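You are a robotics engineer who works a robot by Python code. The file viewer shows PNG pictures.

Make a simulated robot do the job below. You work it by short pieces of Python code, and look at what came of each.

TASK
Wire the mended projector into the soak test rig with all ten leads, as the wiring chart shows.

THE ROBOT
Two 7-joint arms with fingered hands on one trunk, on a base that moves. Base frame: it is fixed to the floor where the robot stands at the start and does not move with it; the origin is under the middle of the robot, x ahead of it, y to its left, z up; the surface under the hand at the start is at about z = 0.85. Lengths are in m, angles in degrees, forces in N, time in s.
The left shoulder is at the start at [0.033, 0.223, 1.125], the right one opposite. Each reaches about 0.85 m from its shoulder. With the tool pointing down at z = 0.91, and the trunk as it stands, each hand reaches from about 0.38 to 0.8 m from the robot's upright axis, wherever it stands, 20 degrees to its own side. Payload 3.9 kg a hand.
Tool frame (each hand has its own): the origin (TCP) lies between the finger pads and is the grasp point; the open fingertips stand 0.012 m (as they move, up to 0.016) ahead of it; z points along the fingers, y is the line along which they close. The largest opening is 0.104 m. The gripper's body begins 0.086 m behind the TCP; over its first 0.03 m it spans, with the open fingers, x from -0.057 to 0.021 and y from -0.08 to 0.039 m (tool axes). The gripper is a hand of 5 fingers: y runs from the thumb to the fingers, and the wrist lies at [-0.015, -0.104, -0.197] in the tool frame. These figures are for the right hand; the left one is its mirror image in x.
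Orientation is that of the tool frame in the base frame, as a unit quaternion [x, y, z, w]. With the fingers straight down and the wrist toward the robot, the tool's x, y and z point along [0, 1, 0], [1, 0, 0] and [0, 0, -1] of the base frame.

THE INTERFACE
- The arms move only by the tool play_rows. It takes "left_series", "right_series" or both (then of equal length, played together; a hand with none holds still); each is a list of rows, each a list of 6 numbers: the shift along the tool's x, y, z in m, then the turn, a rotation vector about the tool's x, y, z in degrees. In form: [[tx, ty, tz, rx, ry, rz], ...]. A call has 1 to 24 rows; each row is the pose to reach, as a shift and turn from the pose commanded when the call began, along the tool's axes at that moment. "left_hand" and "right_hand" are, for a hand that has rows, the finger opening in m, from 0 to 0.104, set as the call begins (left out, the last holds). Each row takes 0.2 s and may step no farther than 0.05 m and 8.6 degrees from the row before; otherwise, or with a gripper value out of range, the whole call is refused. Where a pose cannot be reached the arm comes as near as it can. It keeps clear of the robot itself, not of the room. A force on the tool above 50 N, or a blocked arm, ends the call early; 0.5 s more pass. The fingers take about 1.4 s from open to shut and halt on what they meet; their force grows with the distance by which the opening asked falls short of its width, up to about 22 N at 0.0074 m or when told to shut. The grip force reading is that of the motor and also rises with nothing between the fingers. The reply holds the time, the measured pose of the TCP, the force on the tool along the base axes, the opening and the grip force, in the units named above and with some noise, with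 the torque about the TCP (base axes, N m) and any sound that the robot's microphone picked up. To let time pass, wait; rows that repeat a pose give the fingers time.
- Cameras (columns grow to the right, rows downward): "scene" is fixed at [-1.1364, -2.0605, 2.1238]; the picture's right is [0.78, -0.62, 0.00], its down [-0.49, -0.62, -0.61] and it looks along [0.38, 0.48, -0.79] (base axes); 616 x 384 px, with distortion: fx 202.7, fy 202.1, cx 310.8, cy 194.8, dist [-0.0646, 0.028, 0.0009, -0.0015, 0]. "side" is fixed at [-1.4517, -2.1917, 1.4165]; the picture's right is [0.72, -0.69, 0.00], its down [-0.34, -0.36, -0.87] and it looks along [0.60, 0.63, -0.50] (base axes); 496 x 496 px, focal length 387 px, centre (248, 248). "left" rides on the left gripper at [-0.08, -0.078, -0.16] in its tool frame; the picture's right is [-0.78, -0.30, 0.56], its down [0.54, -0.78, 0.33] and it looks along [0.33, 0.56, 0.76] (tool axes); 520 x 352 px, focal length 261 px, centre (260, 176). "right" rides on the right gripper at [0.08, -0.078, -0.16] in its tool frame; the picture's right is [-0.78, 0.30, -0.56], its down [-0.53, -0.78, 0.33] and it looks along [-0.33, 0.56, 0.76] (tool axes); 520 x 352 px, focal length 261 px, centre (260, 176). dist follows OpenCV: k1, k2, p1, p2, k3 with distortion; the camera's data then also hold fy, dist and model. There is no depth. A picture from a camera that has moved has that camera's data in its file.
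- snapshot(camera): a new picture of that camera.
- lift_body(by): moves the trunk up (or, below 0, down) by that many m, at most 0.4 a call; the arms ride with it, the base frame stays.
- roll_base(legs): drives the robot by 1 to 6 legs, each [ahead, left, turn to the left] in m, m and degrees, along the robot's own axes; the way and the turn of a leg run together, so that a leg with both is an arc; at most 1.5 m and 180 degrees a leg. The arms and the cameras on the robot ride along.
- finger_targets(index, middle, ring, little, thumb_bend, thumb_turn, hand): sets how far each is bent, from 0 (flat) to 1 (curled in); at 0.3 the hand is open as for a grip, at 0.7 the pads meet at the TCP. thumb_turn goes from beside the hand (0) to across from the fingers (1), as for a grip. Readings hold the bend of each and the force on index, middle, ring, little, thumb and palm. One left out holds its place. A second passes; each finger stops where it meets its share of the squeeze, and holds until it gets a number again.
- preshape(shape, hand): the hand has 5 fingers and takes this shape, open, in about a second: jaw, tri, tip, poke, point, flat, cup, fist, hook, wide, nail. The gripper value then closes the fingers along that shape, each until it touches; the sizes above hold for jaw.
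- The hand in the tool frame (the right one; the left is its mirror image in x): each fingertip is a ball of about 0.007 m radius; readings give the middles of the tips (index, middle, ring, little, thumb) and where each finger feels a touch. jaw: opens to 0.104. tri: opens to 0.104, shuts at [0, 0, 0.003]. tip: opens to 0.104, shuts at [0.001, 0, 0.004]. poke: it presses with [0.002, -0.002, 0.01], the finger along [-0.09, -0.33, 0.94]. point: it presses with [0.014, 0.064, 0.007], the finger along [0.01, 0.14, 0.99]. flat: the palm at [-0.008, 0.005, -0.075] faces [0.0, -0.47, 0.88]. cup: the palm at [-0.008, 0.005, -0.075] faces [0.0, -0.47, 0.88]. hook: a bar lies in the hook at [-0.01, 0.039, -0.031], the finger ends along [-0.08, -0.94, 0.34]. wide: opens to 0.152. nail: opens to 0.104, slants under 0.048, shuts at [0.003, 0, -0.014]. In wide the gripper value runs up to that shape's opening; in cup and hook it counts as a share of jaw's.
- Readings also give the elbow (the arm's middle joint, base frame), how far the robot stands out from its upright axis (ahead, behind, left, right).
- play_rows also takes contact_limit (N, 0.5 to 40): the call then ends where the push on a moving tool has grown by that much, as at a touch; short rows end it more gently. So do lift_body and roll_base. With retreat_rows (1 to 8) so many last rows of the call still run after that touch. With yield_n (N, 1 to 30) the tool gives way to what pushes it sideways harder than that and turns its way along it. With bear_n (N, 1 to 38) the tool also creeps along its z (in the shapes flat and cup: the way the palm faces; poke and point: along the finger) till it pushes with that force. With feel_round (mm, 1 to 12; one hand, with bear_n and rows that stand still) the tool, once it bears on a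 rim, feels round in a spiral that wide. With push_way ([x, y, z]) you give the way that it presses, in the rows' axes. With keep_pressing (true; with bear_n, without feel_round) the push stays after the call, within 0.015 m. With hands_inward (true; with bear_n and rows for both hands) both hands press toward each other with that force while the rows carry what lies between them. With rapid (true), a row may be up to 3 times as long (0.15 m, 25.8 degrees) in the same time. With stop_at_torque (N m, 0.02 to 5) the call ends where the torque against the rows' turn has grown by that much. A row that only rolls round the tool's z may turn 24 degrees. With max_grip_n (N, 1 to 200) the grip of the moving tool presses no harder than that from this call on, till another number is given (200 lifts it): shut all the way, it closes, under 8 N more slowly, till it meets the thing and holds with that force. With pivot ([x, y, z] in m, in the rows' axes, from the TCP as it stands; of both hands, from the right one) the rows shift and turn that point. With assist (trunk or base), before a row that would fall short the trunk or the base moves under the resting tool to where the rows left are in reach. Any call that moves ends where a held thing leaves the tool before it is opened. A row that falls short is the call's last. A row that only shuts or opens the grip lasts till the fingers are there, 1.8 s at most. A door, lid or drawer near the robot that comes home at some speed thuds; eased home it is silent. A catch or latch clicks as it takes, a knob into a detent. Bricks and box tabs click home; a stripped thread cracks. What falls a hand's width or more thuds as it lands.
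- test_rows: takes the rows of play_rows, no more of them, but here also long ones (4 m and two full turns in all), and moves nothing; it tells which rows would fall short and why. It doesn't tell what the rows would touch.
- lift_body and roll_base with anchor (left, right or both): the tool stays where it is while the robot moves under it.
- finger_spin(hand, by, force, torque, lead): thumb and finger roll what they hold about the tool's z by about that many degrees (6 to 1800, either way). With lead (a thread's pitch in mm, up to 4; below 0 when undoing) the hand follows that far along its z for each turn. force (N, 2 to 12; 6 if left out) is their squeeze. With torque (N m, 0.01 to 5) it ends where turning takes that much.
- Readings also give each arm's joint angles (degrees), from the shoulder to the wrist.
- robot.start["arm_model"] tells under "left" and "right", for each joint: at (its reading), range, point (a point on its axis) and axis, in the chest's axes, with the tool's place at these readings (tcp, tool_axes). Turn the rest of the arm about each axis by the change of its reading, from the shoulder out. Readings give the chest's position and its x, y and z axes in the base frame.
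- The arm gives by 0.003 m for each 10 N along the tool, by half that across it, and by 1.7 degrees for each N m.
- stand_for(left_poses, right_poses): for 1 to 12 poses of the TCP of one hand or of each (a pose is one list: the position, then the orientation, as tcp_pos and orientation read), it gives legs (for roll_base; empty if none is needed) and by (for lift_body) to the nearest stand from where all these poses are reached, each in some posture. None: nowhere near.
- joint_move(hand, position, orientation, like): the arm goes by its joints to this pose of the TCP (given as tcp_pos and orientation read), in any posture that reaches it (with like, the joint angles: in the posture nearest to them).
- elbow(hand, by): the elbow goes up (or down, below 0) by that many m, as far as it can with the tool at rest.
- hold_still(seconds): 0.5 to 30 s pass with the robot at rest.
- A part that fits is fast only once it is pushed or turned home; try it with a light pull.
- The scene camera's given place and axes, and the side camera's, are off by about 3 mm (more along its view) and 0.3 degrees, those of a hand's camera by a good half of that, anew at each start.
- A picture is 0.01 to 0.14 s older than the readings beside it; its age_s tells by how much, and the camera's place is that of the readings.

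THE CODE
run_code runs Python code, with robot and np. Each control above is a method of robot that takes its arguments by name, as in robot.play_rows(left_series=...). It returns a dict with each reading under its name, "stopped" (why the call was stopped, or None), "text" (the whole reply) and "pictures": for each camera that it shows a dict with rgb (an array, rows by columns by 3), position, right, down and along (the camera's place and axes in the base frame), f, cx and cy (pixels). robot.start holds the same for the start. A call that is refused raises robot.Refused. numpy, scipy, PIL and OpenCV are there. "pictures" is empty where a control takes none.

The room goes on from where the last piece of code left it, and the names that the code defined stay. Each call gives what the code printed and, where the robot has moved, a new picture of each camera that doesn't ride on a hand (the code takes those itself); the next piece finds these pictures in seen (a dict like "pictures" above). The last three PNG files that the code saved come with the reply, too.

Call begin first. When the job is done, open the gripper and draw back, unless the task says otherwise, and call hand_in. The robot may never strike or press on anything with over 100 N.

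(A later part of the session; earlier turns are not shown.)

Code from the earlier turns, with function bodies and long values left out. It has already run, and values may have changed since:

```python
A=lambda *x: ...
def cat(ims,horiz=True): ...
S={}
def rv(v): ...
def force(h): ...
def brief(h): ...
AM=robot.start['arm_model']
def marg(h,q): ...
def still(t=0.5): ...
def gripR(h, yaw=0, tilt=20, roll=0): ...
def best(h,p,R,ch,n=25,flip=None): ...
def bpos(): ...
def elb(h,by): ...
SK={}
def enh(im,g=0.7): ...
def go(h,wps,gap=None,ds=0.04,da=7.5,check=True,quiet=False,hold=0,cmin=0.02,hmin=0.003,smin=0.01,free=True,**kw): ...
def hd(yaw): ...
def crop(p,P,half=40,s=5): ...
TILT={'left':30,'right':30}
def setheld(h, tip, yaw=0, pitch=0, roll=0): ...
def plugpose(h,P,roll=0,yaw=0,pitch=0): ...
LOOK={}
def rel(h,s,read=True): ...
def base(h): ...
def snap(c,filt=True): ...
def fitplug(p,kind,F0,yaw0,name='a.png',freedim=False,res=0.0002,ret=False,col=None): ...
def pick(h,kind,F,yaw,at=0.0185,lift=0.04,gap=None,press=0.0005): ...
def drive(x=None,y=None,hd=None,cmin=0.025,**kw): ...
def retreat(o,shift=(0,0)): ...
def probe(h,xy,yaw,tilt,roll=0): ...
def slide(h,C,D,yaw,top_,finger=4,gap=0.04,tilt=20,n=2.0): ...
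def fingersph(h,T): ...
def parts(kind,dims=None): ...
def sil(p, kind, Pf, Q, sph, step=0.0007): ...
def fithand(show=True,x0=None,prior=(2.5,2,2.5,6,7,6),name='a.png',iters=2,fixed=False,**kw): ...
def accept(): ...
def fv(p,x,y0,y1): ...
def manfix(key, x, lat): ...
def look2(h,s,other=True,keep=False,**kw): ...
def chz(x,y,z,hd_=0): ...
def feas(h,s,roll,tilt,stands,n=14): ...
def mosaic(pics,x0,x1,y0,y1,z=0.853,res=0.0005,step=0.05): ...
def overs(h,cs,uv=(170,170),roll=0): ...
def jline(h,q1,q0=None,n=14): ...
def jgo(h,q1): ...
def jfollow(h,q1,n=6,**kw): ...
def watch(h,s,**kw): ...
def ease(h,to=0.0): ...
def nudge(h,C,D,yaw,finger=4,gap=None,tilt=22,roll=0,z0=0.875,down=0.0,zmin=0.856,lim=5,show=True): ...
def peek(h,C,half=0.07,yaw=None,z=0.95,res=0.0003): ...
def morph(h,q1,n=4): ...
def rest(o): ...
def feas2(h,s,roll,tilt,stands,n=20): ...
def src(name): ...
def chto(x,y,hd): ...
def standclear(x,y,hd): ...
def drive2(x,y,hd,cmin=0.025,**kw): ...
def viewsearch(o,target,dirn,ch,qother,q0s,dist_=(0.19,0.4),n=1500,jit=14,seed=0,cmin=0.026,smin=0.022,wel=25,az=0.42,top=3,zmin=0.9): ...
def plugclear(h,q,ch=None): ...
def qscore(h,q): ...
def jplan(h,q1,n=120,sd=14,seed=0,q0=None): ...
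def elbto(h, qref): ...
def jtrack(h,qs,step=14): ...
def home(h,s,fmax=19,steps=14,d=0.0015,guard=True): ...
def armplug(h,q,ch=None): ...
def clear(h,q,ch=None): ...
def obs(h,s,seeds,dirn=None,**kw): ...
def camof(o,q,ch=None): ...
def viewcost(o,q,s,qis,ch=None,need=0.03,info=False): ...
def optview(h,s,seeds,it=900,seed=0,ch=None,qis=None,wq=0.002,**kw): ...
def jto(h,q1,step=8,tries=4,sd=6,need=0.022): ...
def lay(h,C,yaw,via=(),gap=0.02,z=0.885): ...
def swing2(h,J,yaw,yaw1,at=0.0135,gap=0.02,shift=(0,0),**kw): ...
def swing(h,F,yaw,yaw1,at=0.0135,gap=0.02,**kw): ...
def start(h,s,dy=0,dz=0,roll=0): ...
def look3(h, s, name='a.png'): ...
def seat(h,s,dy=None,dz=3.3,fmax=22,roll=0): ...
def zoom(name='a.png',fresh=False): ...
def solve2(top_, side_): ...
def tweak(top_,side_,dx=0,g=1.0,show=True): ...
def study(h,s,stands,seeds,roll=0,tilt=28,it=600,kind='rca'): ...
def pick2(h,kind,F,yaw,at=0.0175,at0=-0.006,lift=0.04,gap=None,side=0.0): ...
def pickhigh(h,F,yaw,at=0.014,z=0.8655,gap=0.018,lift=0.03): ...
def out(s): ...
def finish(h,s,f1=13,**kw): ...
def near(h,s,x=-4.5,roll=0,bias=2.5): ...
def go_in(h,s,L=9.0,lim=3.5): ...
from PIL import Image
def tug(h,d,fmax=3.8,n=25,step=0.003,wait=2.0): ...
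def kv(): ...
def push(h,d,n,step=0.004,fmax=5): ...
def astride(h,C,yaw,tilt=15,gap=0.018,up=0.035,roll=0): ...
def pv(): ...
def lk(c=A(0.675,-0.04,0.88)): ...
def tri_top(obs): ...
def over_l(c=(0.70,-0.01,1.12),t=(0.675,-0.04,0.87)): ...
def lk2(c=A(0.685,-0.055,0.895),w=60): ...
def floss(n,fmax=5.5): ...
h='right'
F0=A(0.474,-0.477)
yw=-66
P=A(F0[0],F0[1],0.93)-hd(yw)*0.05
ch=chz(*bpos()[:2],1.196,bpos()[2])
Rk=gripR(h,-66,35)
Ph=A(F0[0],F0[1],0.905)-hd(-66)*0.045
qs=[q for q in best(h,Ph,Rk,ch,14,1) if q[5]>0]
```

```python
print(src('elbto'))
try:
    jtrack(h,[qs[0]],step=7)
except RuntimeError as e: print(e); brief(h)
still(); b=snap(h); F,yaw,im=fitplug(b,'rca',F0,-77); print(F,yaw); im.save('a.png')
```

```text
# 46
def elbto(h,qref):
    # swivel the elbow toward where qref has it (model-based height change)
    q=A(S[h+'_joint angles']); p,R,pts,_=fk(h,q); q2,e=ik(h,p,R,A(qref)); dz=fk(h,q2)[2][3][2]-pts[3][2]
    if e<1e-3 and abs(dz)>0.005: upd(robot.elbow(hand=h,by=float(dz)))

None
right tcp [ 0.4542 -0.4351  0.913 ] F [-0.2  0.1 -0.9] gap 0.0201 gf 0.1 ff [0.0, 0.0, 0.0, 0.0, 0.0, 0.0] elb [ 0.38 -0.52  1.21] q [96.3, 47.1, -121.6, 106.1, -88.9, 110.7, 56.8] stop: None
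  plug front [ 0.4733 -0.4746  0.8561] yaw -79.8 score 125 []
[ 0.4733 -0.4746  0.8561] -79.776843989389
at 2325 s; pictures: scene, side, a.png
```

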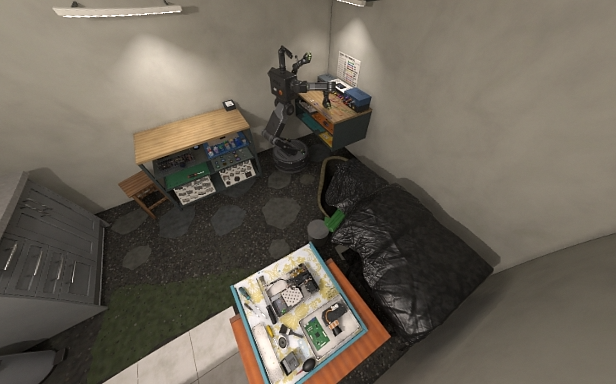

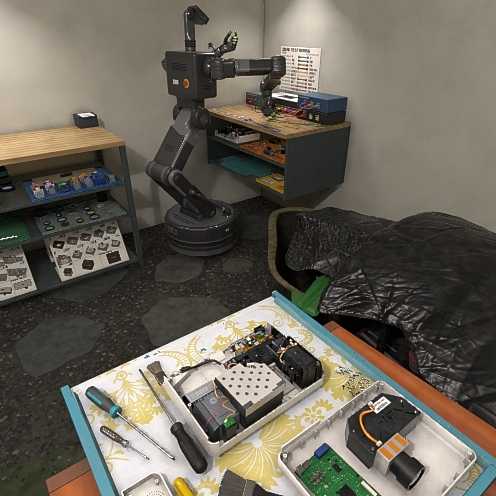

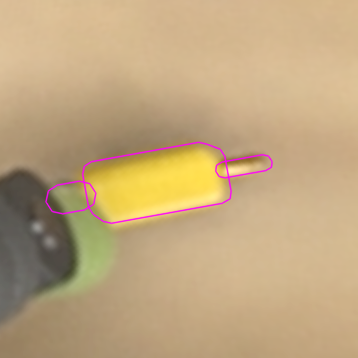

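```python
C=A(F[0],F[1],0)-hd(yaw)*0.017; yw=-68; F1=C+hd(yw)*0.017
im=pick(h,'rca',F1,yw,at=0.017,gap=0.022,press=0.0005,lift=0.025); im.save('a.png')
```

```text
>> stopped in row 10 (right hand): the force on the tool changed by as much as was asked; the commanded pose now lies on the row's line, as far along as the tool got
right tcp [ 0.4687 -0.4562  0.8606] F [-0.4 -0.2 -0.5] gap 0.0206 gf 7.0 ff [1.7, 0.0, 0.1, 0.1, 1.8, 0.0] elb [ 0.39 -0.51  1.18] q [90.1, 45.9, -123.1, 96.8, -92.9, 105.6, 52.4] stop: stopped in row 10 (right hand): the force on the tool changed by as much as was asked; the commanded pose now lies on the row's line, as far along as the tool got
  >> stopped in row 1 (right hand): the held thing left the tool; the commanded pose is now the measured one
right tcp [ 0.4691 -0.4557  0.8623] F [-0.8 -0.3  2.1] gap 0.0208 gf 0.1 ff [0.6, 0.0, 0.0, 0.0, 2.3, 0.1] elb [ 0.38 -0.51  1.18] q [90.2, 45.9, -123.1, 96.9, -92.9, 105.7, 52.5] stop: stopped in row 1 (right hand): the held thing left the tool; the commanded pose is now the measured one
right tcp [ 0.4697 -0.4548  0.8621] F [ 0.5 -0.2  2.1] gap 0.0053 gf 6.0 ff [5.8, 0.0, 0.0, 0.1, 8.2, 0.1] elb [ 0.38 -0.51  1.18] q [90.2, 45.9, -123.1, 96.9, -92.9, 105.7, 52.4] stop: None
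right tcp [ 0.4693 -0.455   0.8619] F [0.4 0.3 1.4] gap 0.006 gf 9.4 ff [10.7, 0.0, 0.0, 0.0, 12.0, 0.0] elb [ 0.38 -0.51  1.18] q [90.2, 45.9, -123.1, 96.9, -92.9, 105.7, 52.4] stop: None
right tcp [ 0.4712 -0.4572  0.8865] F [0.3 0.  0.2] gap 0.0062 gf 9.9 ff [10.3, 0.0, 0.1, 0.0, 10.4, 0.0] elb [ 0.38 -0.52  1.2 ] q [93.1, 47.4, -122.2, 99.1, -91.7, 108.5, 52.1] stop: None
at 2336 s; pictures: scene, side, a.png
```

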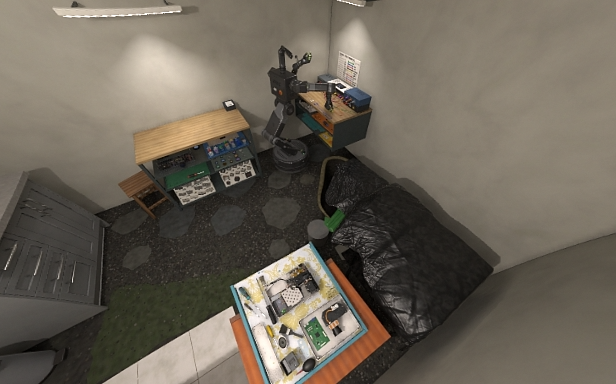

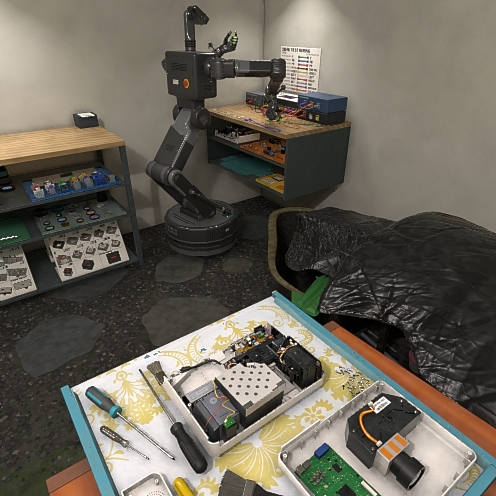

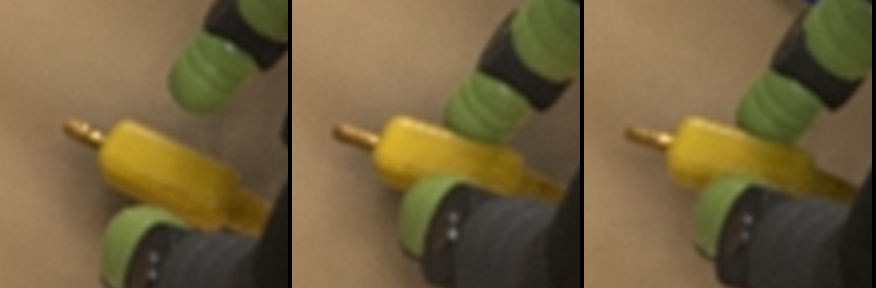

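```python
r=go(h,[(A(0.48,-0.495,0.92),gripR(h,-62,35)),(A(0.49,-0.515,0.95),gripR(h,-50,35)),(A(0.535,-0.52,0.95),gripR(h,-25,35)),(A(0.565,-0.521,0.935),gripR(h,-5,35))],ds=0.008,da=5,contact_limit=2.5); still()
print(force(h).round(1)); b=snap(h); Image.fromarray(b['rgb']).resize((1040,704),Image.BICUBIC).save('a.png'); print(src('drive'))
```

```text
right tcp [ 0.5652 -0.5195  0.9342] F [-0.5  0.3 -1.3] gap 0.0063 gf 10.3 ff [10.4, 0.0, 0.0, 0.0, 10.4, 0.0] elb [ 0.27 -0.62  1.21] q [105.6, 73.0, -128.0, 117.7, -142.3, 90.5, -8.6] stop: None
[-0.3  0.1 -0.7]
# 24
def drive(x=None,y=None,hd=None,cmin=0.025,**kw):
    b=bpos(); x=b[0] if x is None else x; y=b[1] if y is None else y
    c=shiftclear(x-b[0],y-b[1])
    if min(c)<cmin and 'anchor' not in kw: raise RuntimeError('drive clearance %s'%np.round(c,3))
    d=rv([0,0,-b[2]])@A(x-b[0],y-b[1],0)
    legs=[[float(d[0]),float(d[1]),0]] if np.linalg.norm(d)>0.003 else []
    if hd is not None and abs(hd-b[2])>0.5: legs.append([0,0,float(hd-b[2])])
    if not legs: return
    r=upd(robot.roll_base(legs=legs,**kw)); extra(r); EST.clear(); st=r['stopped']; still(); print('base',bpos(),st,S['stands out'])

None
at 2344 s; pictures: scene, side, a.png
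```

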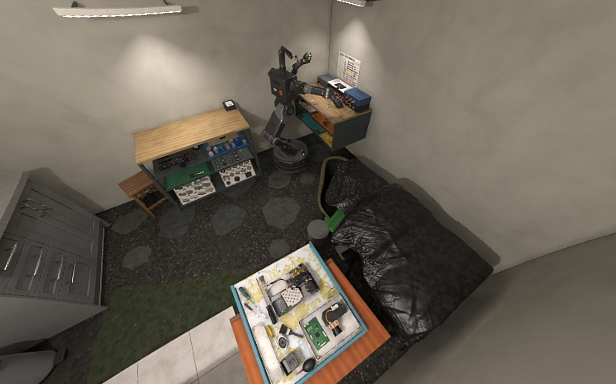

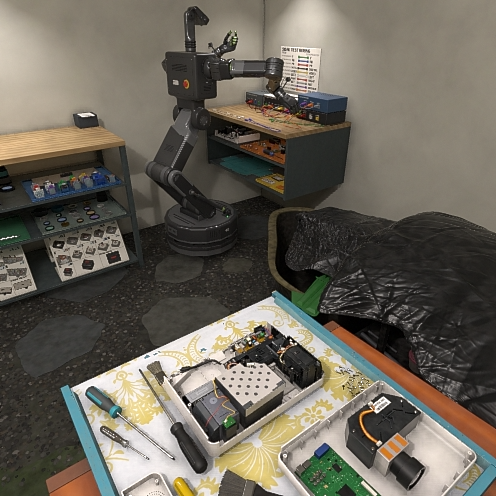

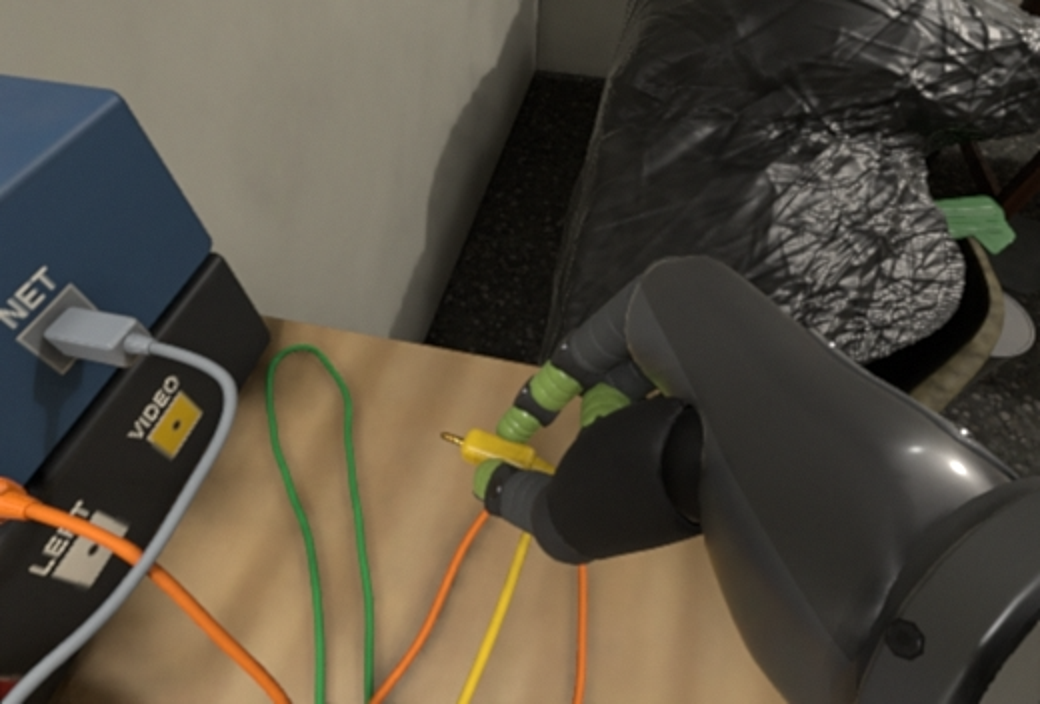

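```python
go(h,(A(0.575,-0.505,0.90),gripR(h,0,35)),ds=0.008,contact_limit=2.5,quiet=True)
drive(0.105,-0.40,10,anchor='right'); brief(h); brief('left'); print(chz(*bpos()[:2],1.196,bpos()[2])[0] if False else S['chest'] if 'chest' in S else '')
b=snap(h); Image.fromarray(b['rgb']).resize((1040,704),Image.BICUBIC).save('a.png')
```

```text
base [ 0.1076 -0.4018 10.25  ] None [0.461, 0.358, 0.319, 0.417]
right tcp [ 0.5762 -0.5069  0.8987] F [ 0.4  0.2 -0.2] gap 0.0061 gf 10.4 ff [9.9, 0.0, 0.0, 0.0, 9.8, 0.1] elb [ 0.48 -0.68  1.16] q [84.0, 25.6, -109.9, 111.8, -127.7, 115.1, 20.7] stop: None
left tcp [ 0.4839 -0.2898  1.3696] F [-0.4 -0.9 -1.5] gap 0.0139 gf 0.1 ff [0.0, 0.1, 0.1, 0.1, 0.1, 0.0] elb [ 0.27 -0.11  0.94] q [34.6, 7.4, -12.5, 130.1, -119.5, 33.6, -59.7] stop: None
at 2353 s; pictures: scene, side, a.png
```

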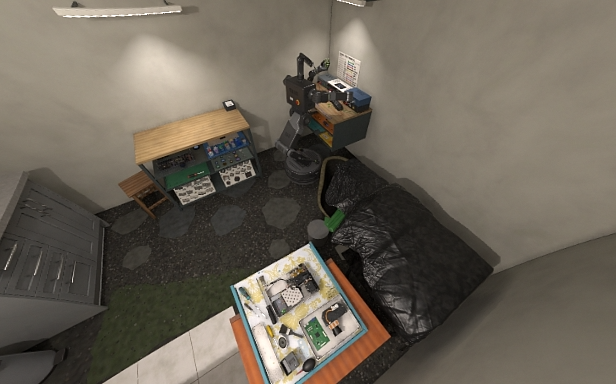

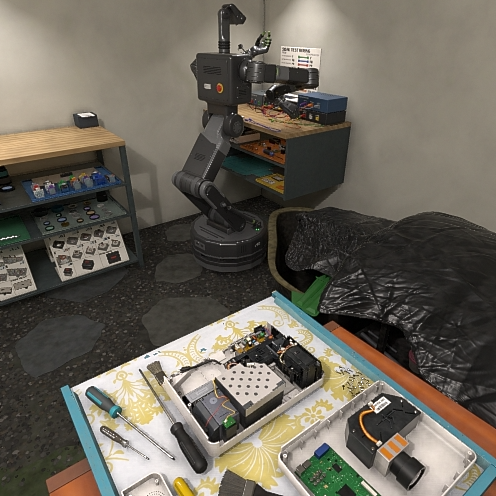

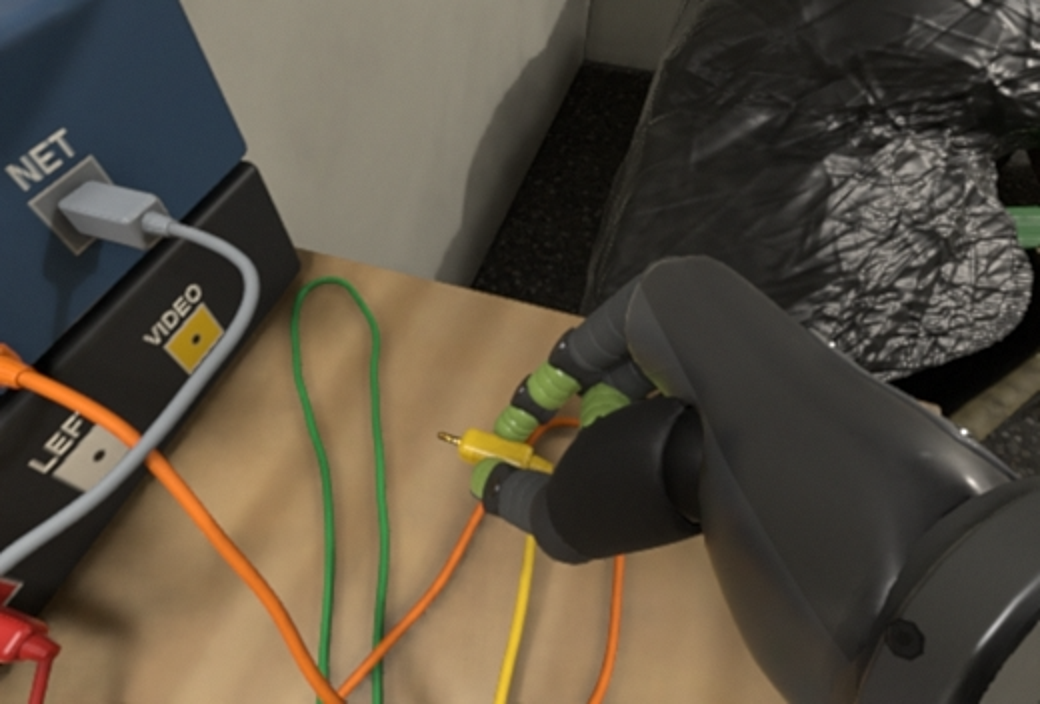

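```python
s='D_VIDEO'; LOOK.clear(); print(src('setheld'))
setheld(h,(29,1.5,-7.5),yaw=3)
elb(h,0.04)
r=go(h,[plugpose(h,SK[s]+A(-0.095,0,0.003))],ds=0.008,contact_limit=3,cmin=0.008); print(force(h).round(1))
r=go(h,[plugpose(h,SK[s]+A(-0.05,0,0.0))],ds=0.006,contact_limit=2.5,cmin=0.008); still(); print(force(h).round(1))
b=snap(h); Image.fromarray(b['rgb']).resize((1040,704),Image.BICUBIC).save('a.png')
```

```text
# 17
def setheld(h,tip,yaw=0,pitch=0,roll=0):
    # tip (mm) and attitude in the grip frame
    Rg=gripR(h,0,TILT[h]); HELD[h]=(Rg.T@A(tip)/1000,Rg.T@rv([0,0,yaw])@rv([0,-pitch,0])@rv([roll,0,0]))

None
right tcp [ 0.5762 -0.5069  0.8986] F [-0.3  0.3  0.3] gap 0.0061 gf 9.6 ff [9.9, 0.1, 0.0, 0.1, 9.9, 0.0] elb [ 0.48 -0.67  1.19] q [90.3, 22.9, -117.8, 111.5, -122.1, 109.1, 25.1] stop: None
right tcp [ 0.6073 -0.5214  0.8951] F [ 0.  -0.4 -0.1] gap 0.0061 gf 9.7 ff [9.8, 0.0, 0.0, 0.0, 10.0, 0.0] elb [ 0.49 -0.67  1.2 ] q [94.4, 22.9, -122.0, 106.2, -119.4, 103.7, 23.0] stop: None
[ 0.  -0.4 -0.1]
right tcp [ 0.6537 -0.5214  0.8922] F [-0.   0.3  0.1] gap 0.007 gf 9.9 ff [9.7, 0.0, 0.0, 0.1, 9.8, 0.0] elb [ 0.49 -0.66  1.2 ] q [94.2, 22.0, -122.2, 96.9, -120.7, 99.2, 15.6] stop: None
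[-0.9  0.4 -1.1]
at 2360 s; pictures: scene, side, a.png
```

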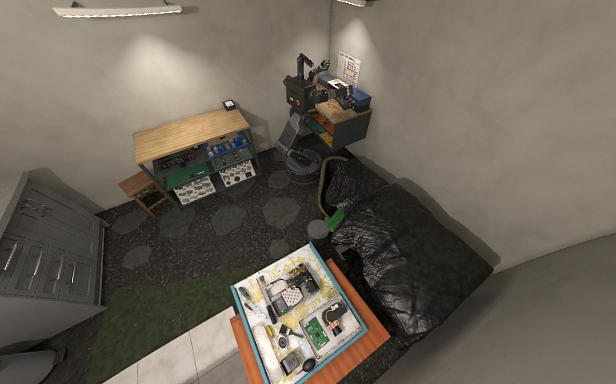

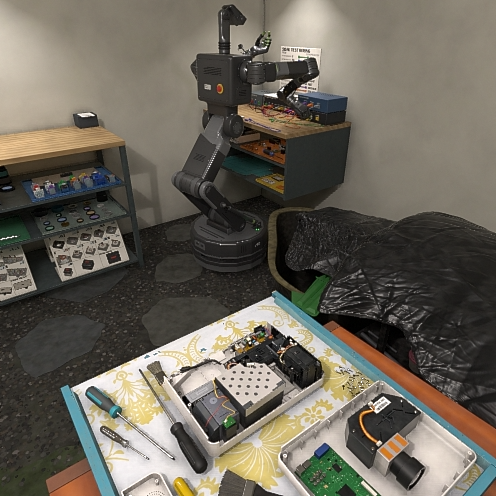

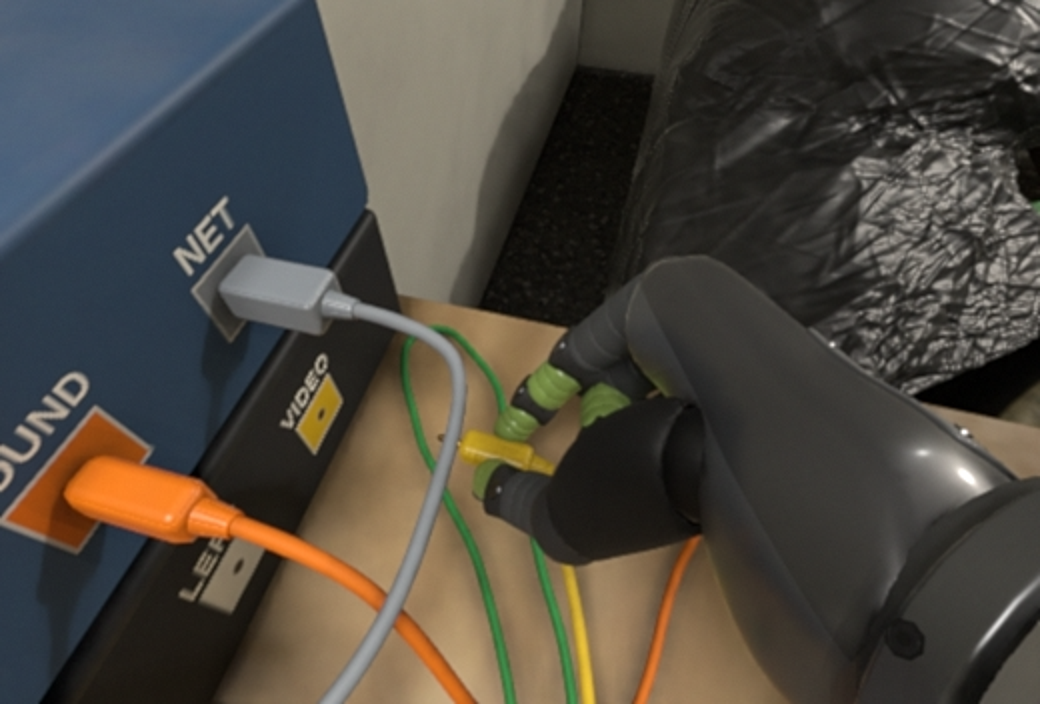

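```python
r=go(h,[plugpose(h,SK[s]+A(-0.015,0,0.0))],ds=0.005,contact_limit=2.5,cmin=0.008); still(); print(force(h).round(1))
b=snap(h); Image.fromarray(b['rgb']).resize((1040,704),Image.BICUBIC).save('a.png')
CAMZ=0.90
qv=optview(h,s,[A([22,-6,-16,90,-130,17,-9]),A([34,-5,-23,75,-138,20,9])],wq=0.0002); print(qv.round(0))
```

```text
right tcp [ 0.6895 -0.5234  0.8934] F [-0.6  1.2 -0.5] gap 0.0068 gf 10.1 ff [10.1, 0.0, 0.0, 0.0, 10.3, 0.1] elb [ 0.49 -0.66  1.2 ] q [93.8, 20.6, -121.8, 88.6, -120.7, 96.1, 9.9] stop: None
[-0.8  0.4 -0.4]
   cost 7.42 pen 0.00 D 0.37 el 8 az 24 uv [61. 41.] cl [0.044 0.03  0.048 0.079 0.033] q [  18.  -16.   -8.   90. -124.   23.  -30.] cam [ 0.576 -0.184  0.933]
   cost 7.47 pen 0.00 D 0.37 el 7 az 23 uv [53. 45.] cl [0.046 0.031 0.059 0.072 0.032] q [  21.   -9.  -15.   90. -146.   20.    3.] cam [ 0.577 -0.18   0.932]
[  18.  -16.   -8.   90. -124.   23.  -30.]
at 2362 s; pictures: scene, side, a.png
```

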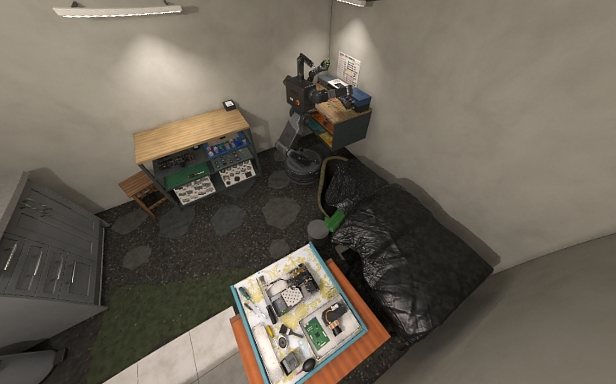

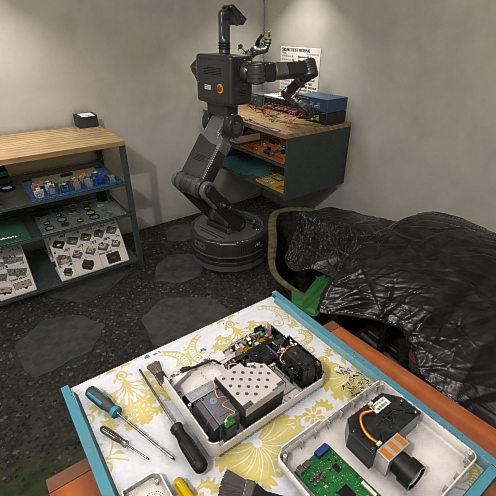

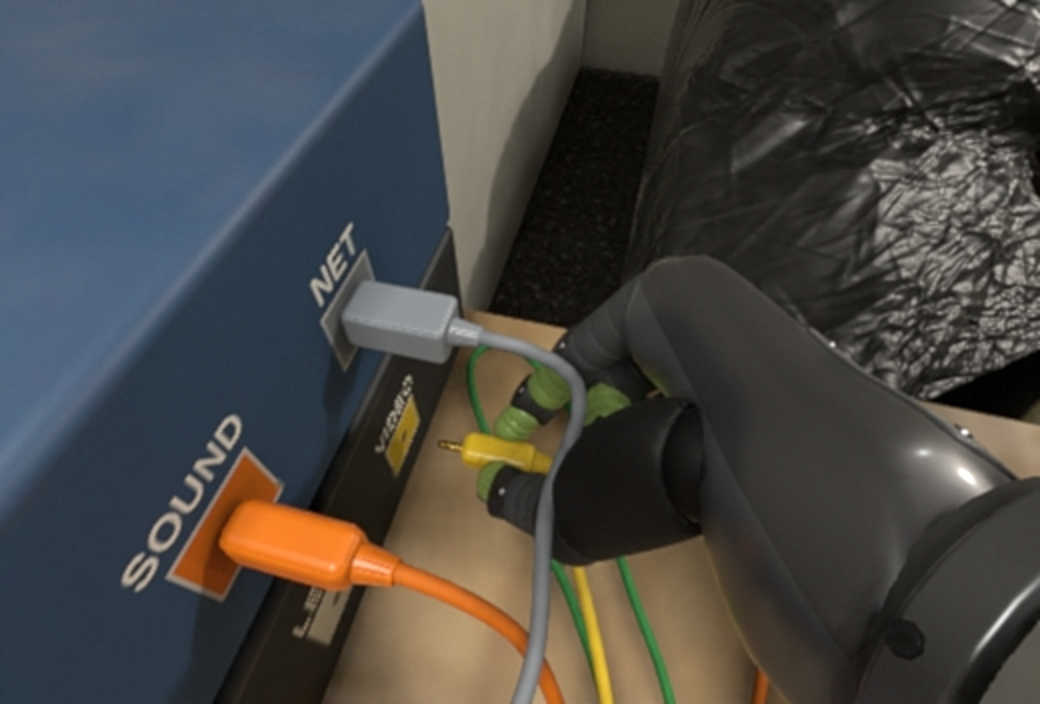

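```python
jto('left',A([21,-9,-15,90,-146,20,3]),step=10)
look2(h,s,prior=(2.5,2,2.5,3,10,8))
Image.fromarray(LOOK['a']['rgb']).resize((1040,704),Image.BICUBIC).save('b.png')
```

```text
via [  28.   -1.  -14.  110. -133.   27.  -28.] score 0.035 cap 0.027
left tcp [ 0.7253 -0.2744  1.0335] F [-0.1 -0.  -0.5] gap 0.0139 gf 0.0 ff [0.1, 0.1, 0.1, 0.0, 0.0, 0.0] elb [ 0.22 -0.17  0.9 ] q [23.3, -2.0, -22.5, 90.4, -160.8, 16.6, 26.3] stop: None
  no fix right
  fix left [-0.3 -0.  -0.6] ['VIDEO']
  fit [ 0.   1.4  2.3  0.  -0.7  3.3] tip [-15.2   2.3   2.6] yaw 3.0 pitch -0.7 roll -0.0
at 2372 s; pictures: scene, side, a.png, b.png
```

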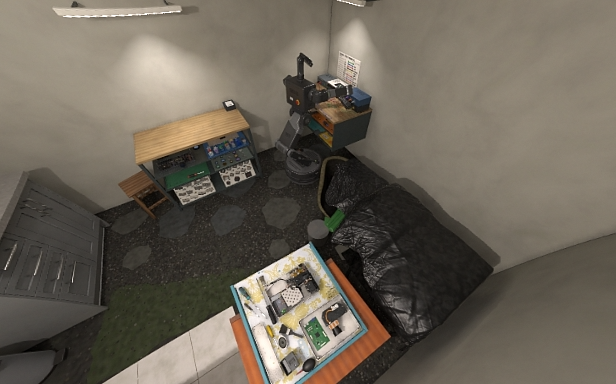

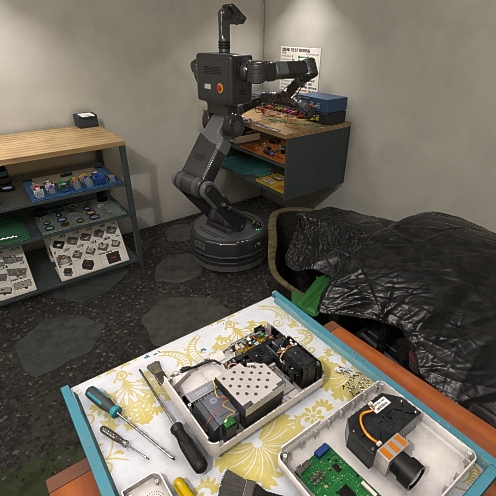

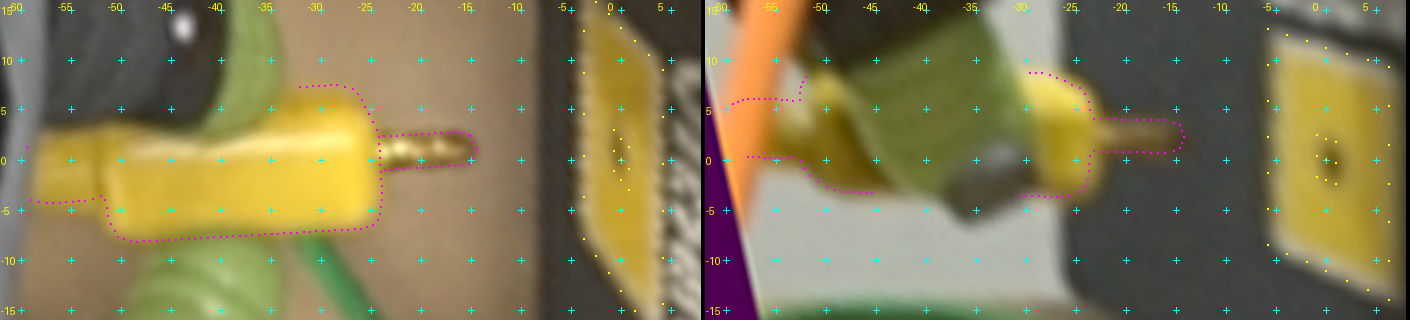

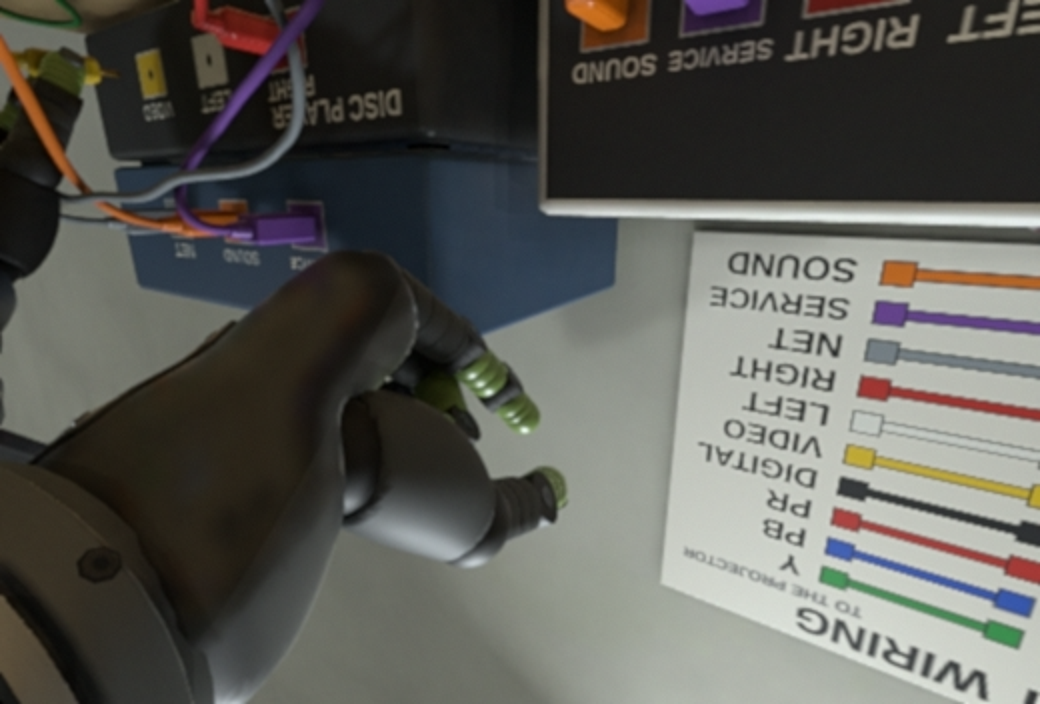

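```python
near(h,s,x=-5)
```

```text
in grip [28.8  4.2 -5.4] off [-0.1 -0.1  0.2]
  fit [ 0.1 -0.3 -0.9 -0.1 -0.1 -0.1] tip [-5.  -0.5 -0.9] yaw -2.5 pitch -0.1 roll -0.1
at 2374 s; pictures: scene, side, b.png, a.png
```

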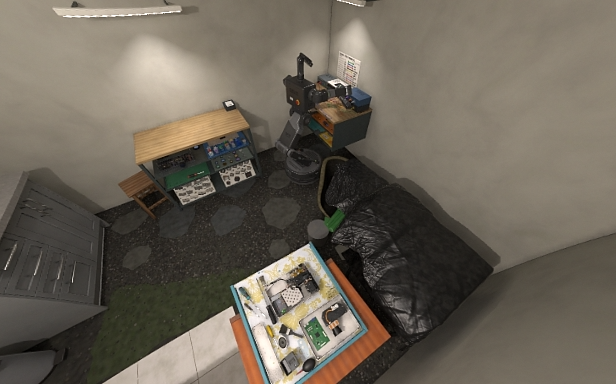

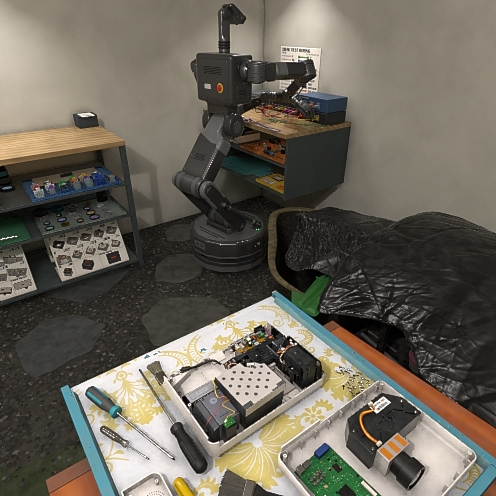

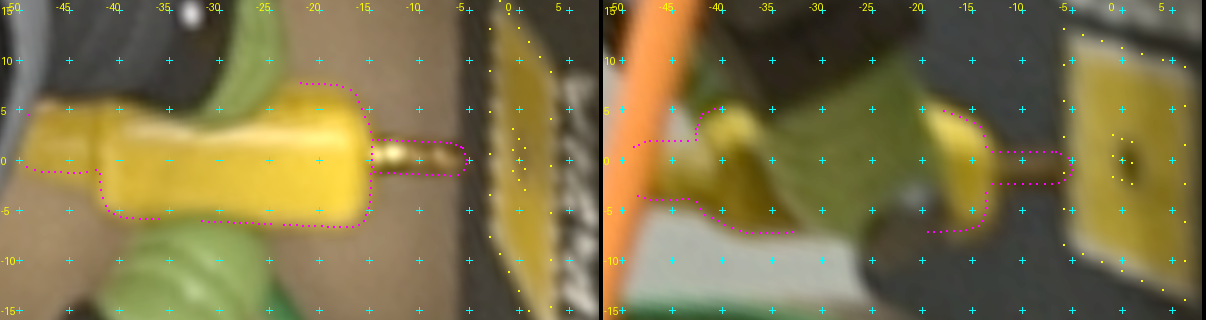

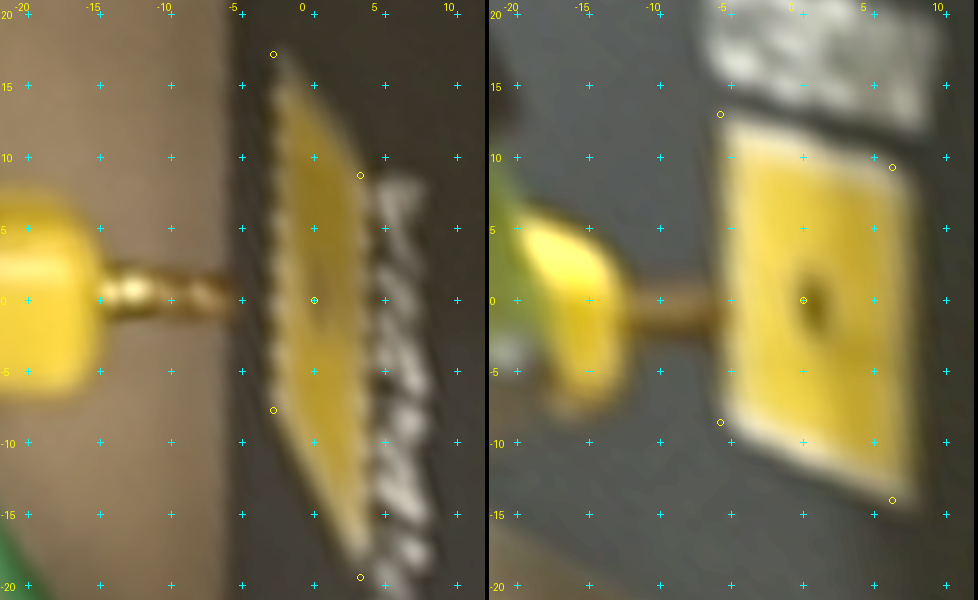

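```python
accept(); tweak(-0.1,-0.5,show=False); go_in(h,s,lim=4.5)
```

```text
in grip [29.   3.9 -6.4] off [ 0.4 -0.4  0.1]
move 0.35 0.56
0 read [ 1.2 -0.8 -1.1] F [-0.6 -0.4 -0.4] gf 9.9
1 read [ 2.6 -1.3  1.2] F [-2.3 -0.1  0. ] gf 11.8
2 read [ 5.  -0.8  0.1] F [-1.1 -0.5  0.4] gf 9.8
3 read [ 5.2 -4.6 -0.1] F [-0.4 -2.1  0.7] gf 16.9
4 read [ 6.3 -1.8  0.4] F [-3.3 -2.5  1.3] gf 22.3
5 read [ 6.7 -2.1 -0.1] F [-4.4 -2.8  2.4] gf 22.2
6 read [ 8.1 -2.6  1.3] F [-5.7 -2.6  3.2] gf 21.8
at 2382 s; pictures: scene, side, a.png
```

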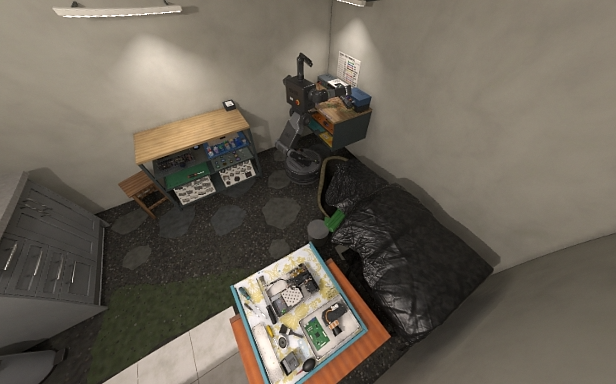

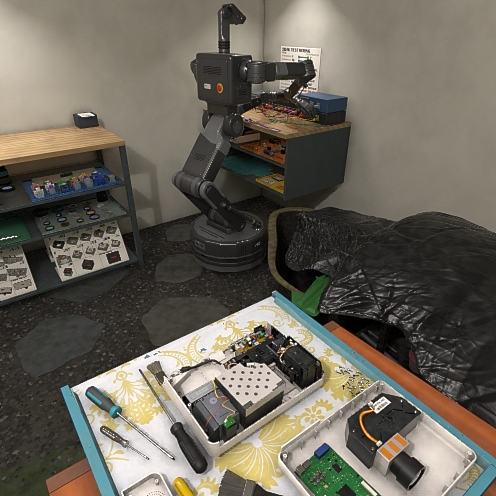

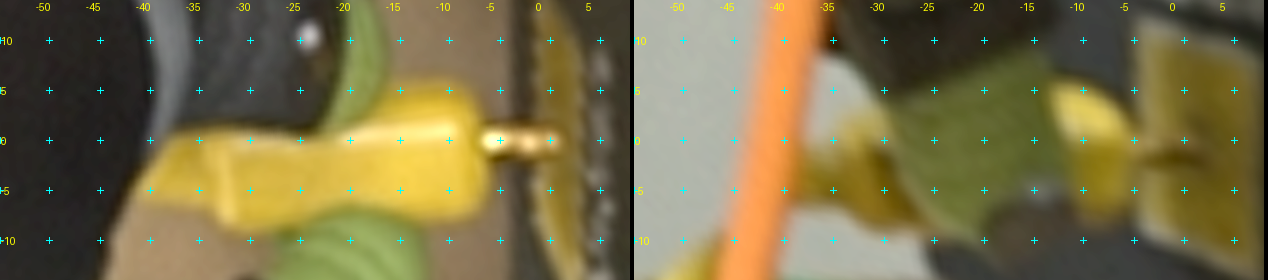

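```python
b=snap('right'); a=snap('left'); brief(h)
cat([enh(crop(b,SK[s]+A(-0.03,0,0.02),100,3),0.7),enh(crop(a,SK[s]+A(-0.03,0,0.03),60,5),0.6)]).save('a.png')
print(S['right_fingertips'],S['right_bend'],S['right_torque'])
```

```text
right tcp [ 0.7114 -0.523   0.8907] F [-5.7 -2.6  3.2] gap 0.0001 gf 21.8 ff [25.0, 0.0, 0.0, 0.0, 22.2, 0.0] elb [ 0.49 -0.64  1.19] q [91.3, 17.2, -120.8, 78.4, -118.8, 95.8, 8.5] stop: None
[[0.001, 0.0089, 0.0057], [-0.0081, -0.0023, -0.0594], [-0.0249, -0.0042, -0.066], [-0.0369, -0.0066, -0.0699], [-0.0059, -0.0098, 0.0021]] [0.66, 1.0, 1.0, 1.0, 0.69, 1.0] [-0.03, -0.09, -0.05]
at 2382 s; pictures: a.png
```

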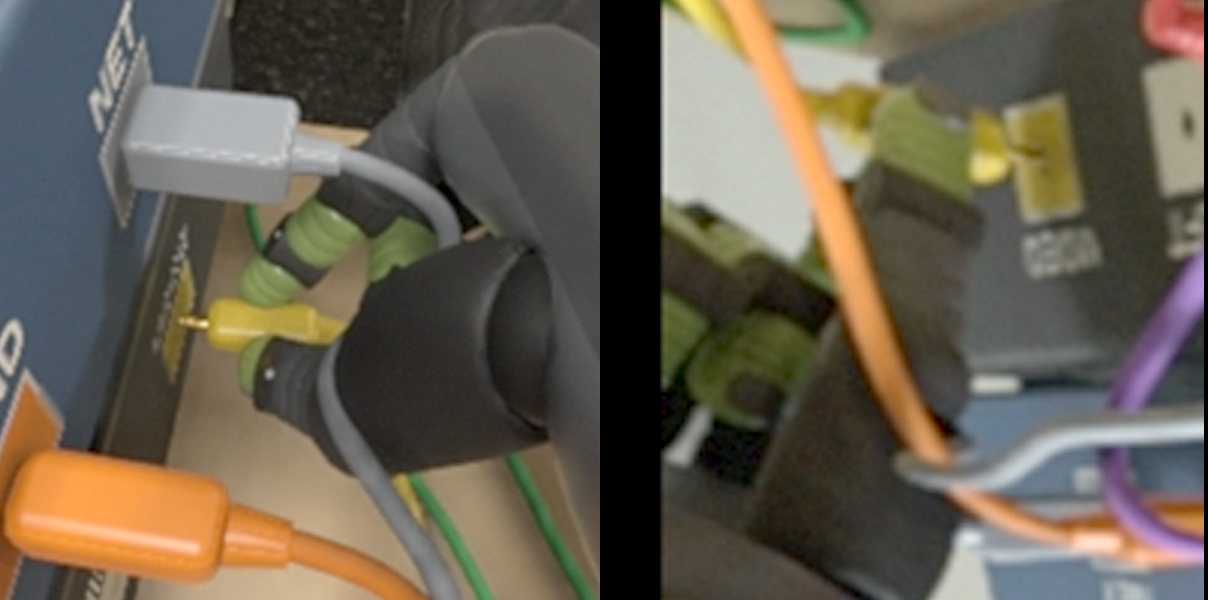

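```python
P,R=base(h); go(h,(P+A(0,0.0012,0.001),R),check=False,free=False,quiet=True,hold=2); print(force(h).round(1)); look3(h,s,'b.png')
got=home(h,s,fmax=10,steps=3,guard=False); look3(h,s); print(got)
```

```text
[-4.5 -3.1  2. ]
0 read [ 8.3 -2.5  1.2] F [-6.6 -3.4  2.5] gf 22.2
1 read [ 8.3 -2.4  0.8] F [-8.8 -3.3  3.1] gf 21.9
2 read [ 9.5 -3.4 -0.2] F [-11.1  -4.5   2.7] gf 22.4
False
at 2385 s; pictures: scene, side, b.png, a.png
```

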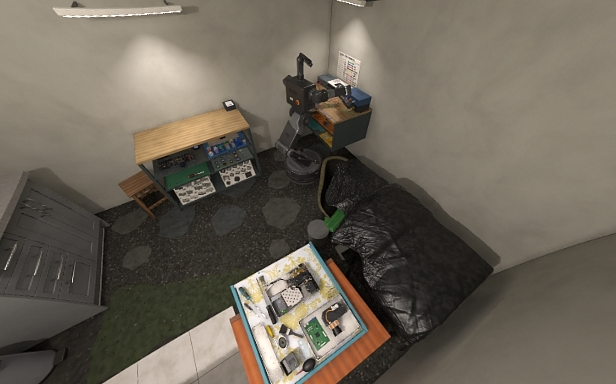

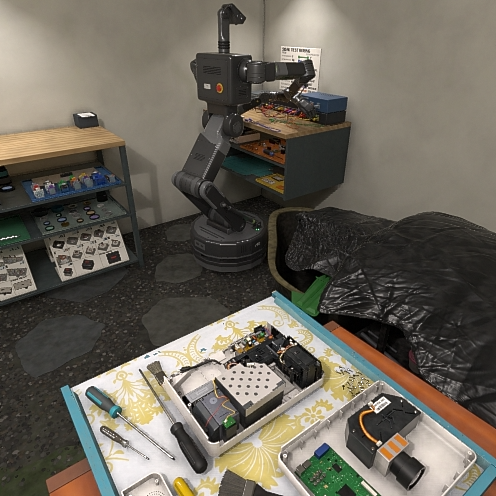

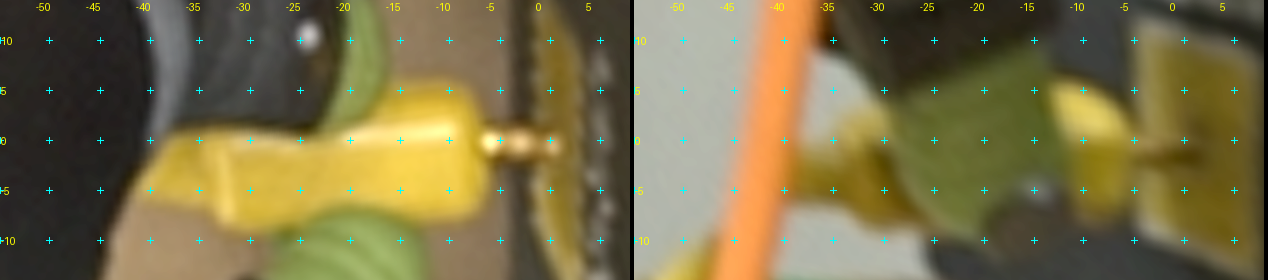

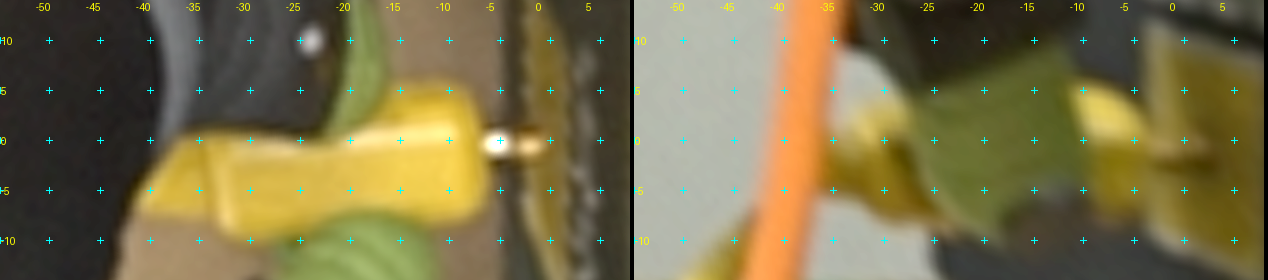

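```python
def swivel(h,s,dyaw=0,dpitch=0,d=(0,0,0),piv=0.0):
    P,R=base(h); Q=rv([0,0,dyaw])@rv([0,-dpitch,0]); O=SK[s]+A(piv,0,0)-LOOK.get('off',0)
    go(h,(O+Q@(P-O)+A(d),Q@R),check=False,free=False,quiet=True,hold=2,da=2.5); print('F',force(h).round(1),rel(h,s))
swivel(h,s,d=(-0.003,0,0)); swivel(h,s,dyaw=-5); look3(h,s)
```

```text
F [-6.1 -4.2  2.6] [ 9.2 -1.9  1. ]
F [-8.  -2.6  1.7] [ 9.3 -3.5 -0. ]
at 2386 s; pictures: scene, side, a.png
```

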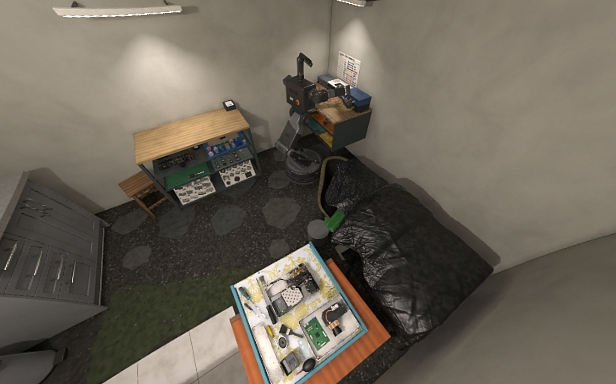

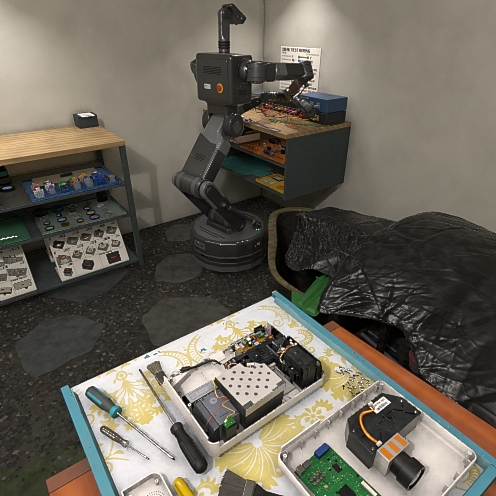

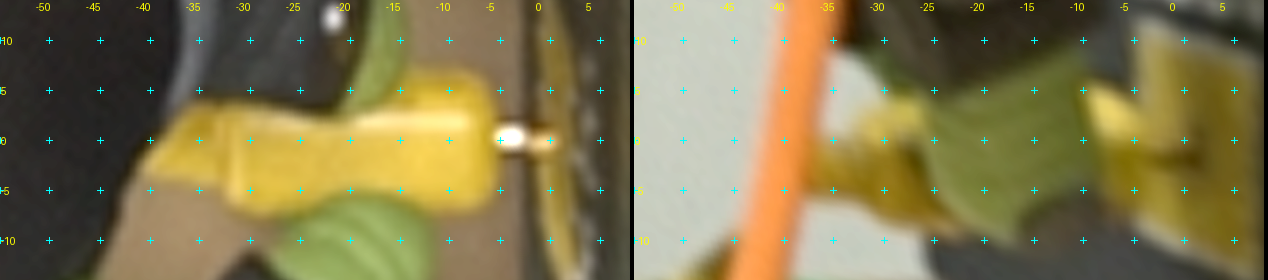

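```python
swivel(h,s,d=(0,0,0.0005))
got=home(h,s,fmax=15.5,steps=7,d=0.0012,guard=False); look3(h,s); print(got)
```

```text
F [-6.5 -3.6  3.2] [ 9.3 -3.5 -0.1]
0 read [ 9.7 -3.4  0.3] F [-7.5 -4.4  2.7] gf 21.9
1 read [ 9.9 -3.1  0.6] F [-9.  -3.   3.3] gf 21.9
2 read [10.3 -2.9  0.5] F [-10.5  -4.    3.2] gf 21.5
3 read [11.  -3.1  1.5] F [-10.7  -4.3   3.1] gf 22.0
4 read [11.3 -3.1  1.6] F [-12.4  -4.4   3.2] gf 21.9
5 read [12.4 -4.1  2.8] F [-13.4  -4.9   3.8] gf 22.8
6 read [14.4 -3.8  3. ] F [-13.4  -4.3   3.4] gf 21.7
False
at 2392 s; pictures: scene, side, a.png
```

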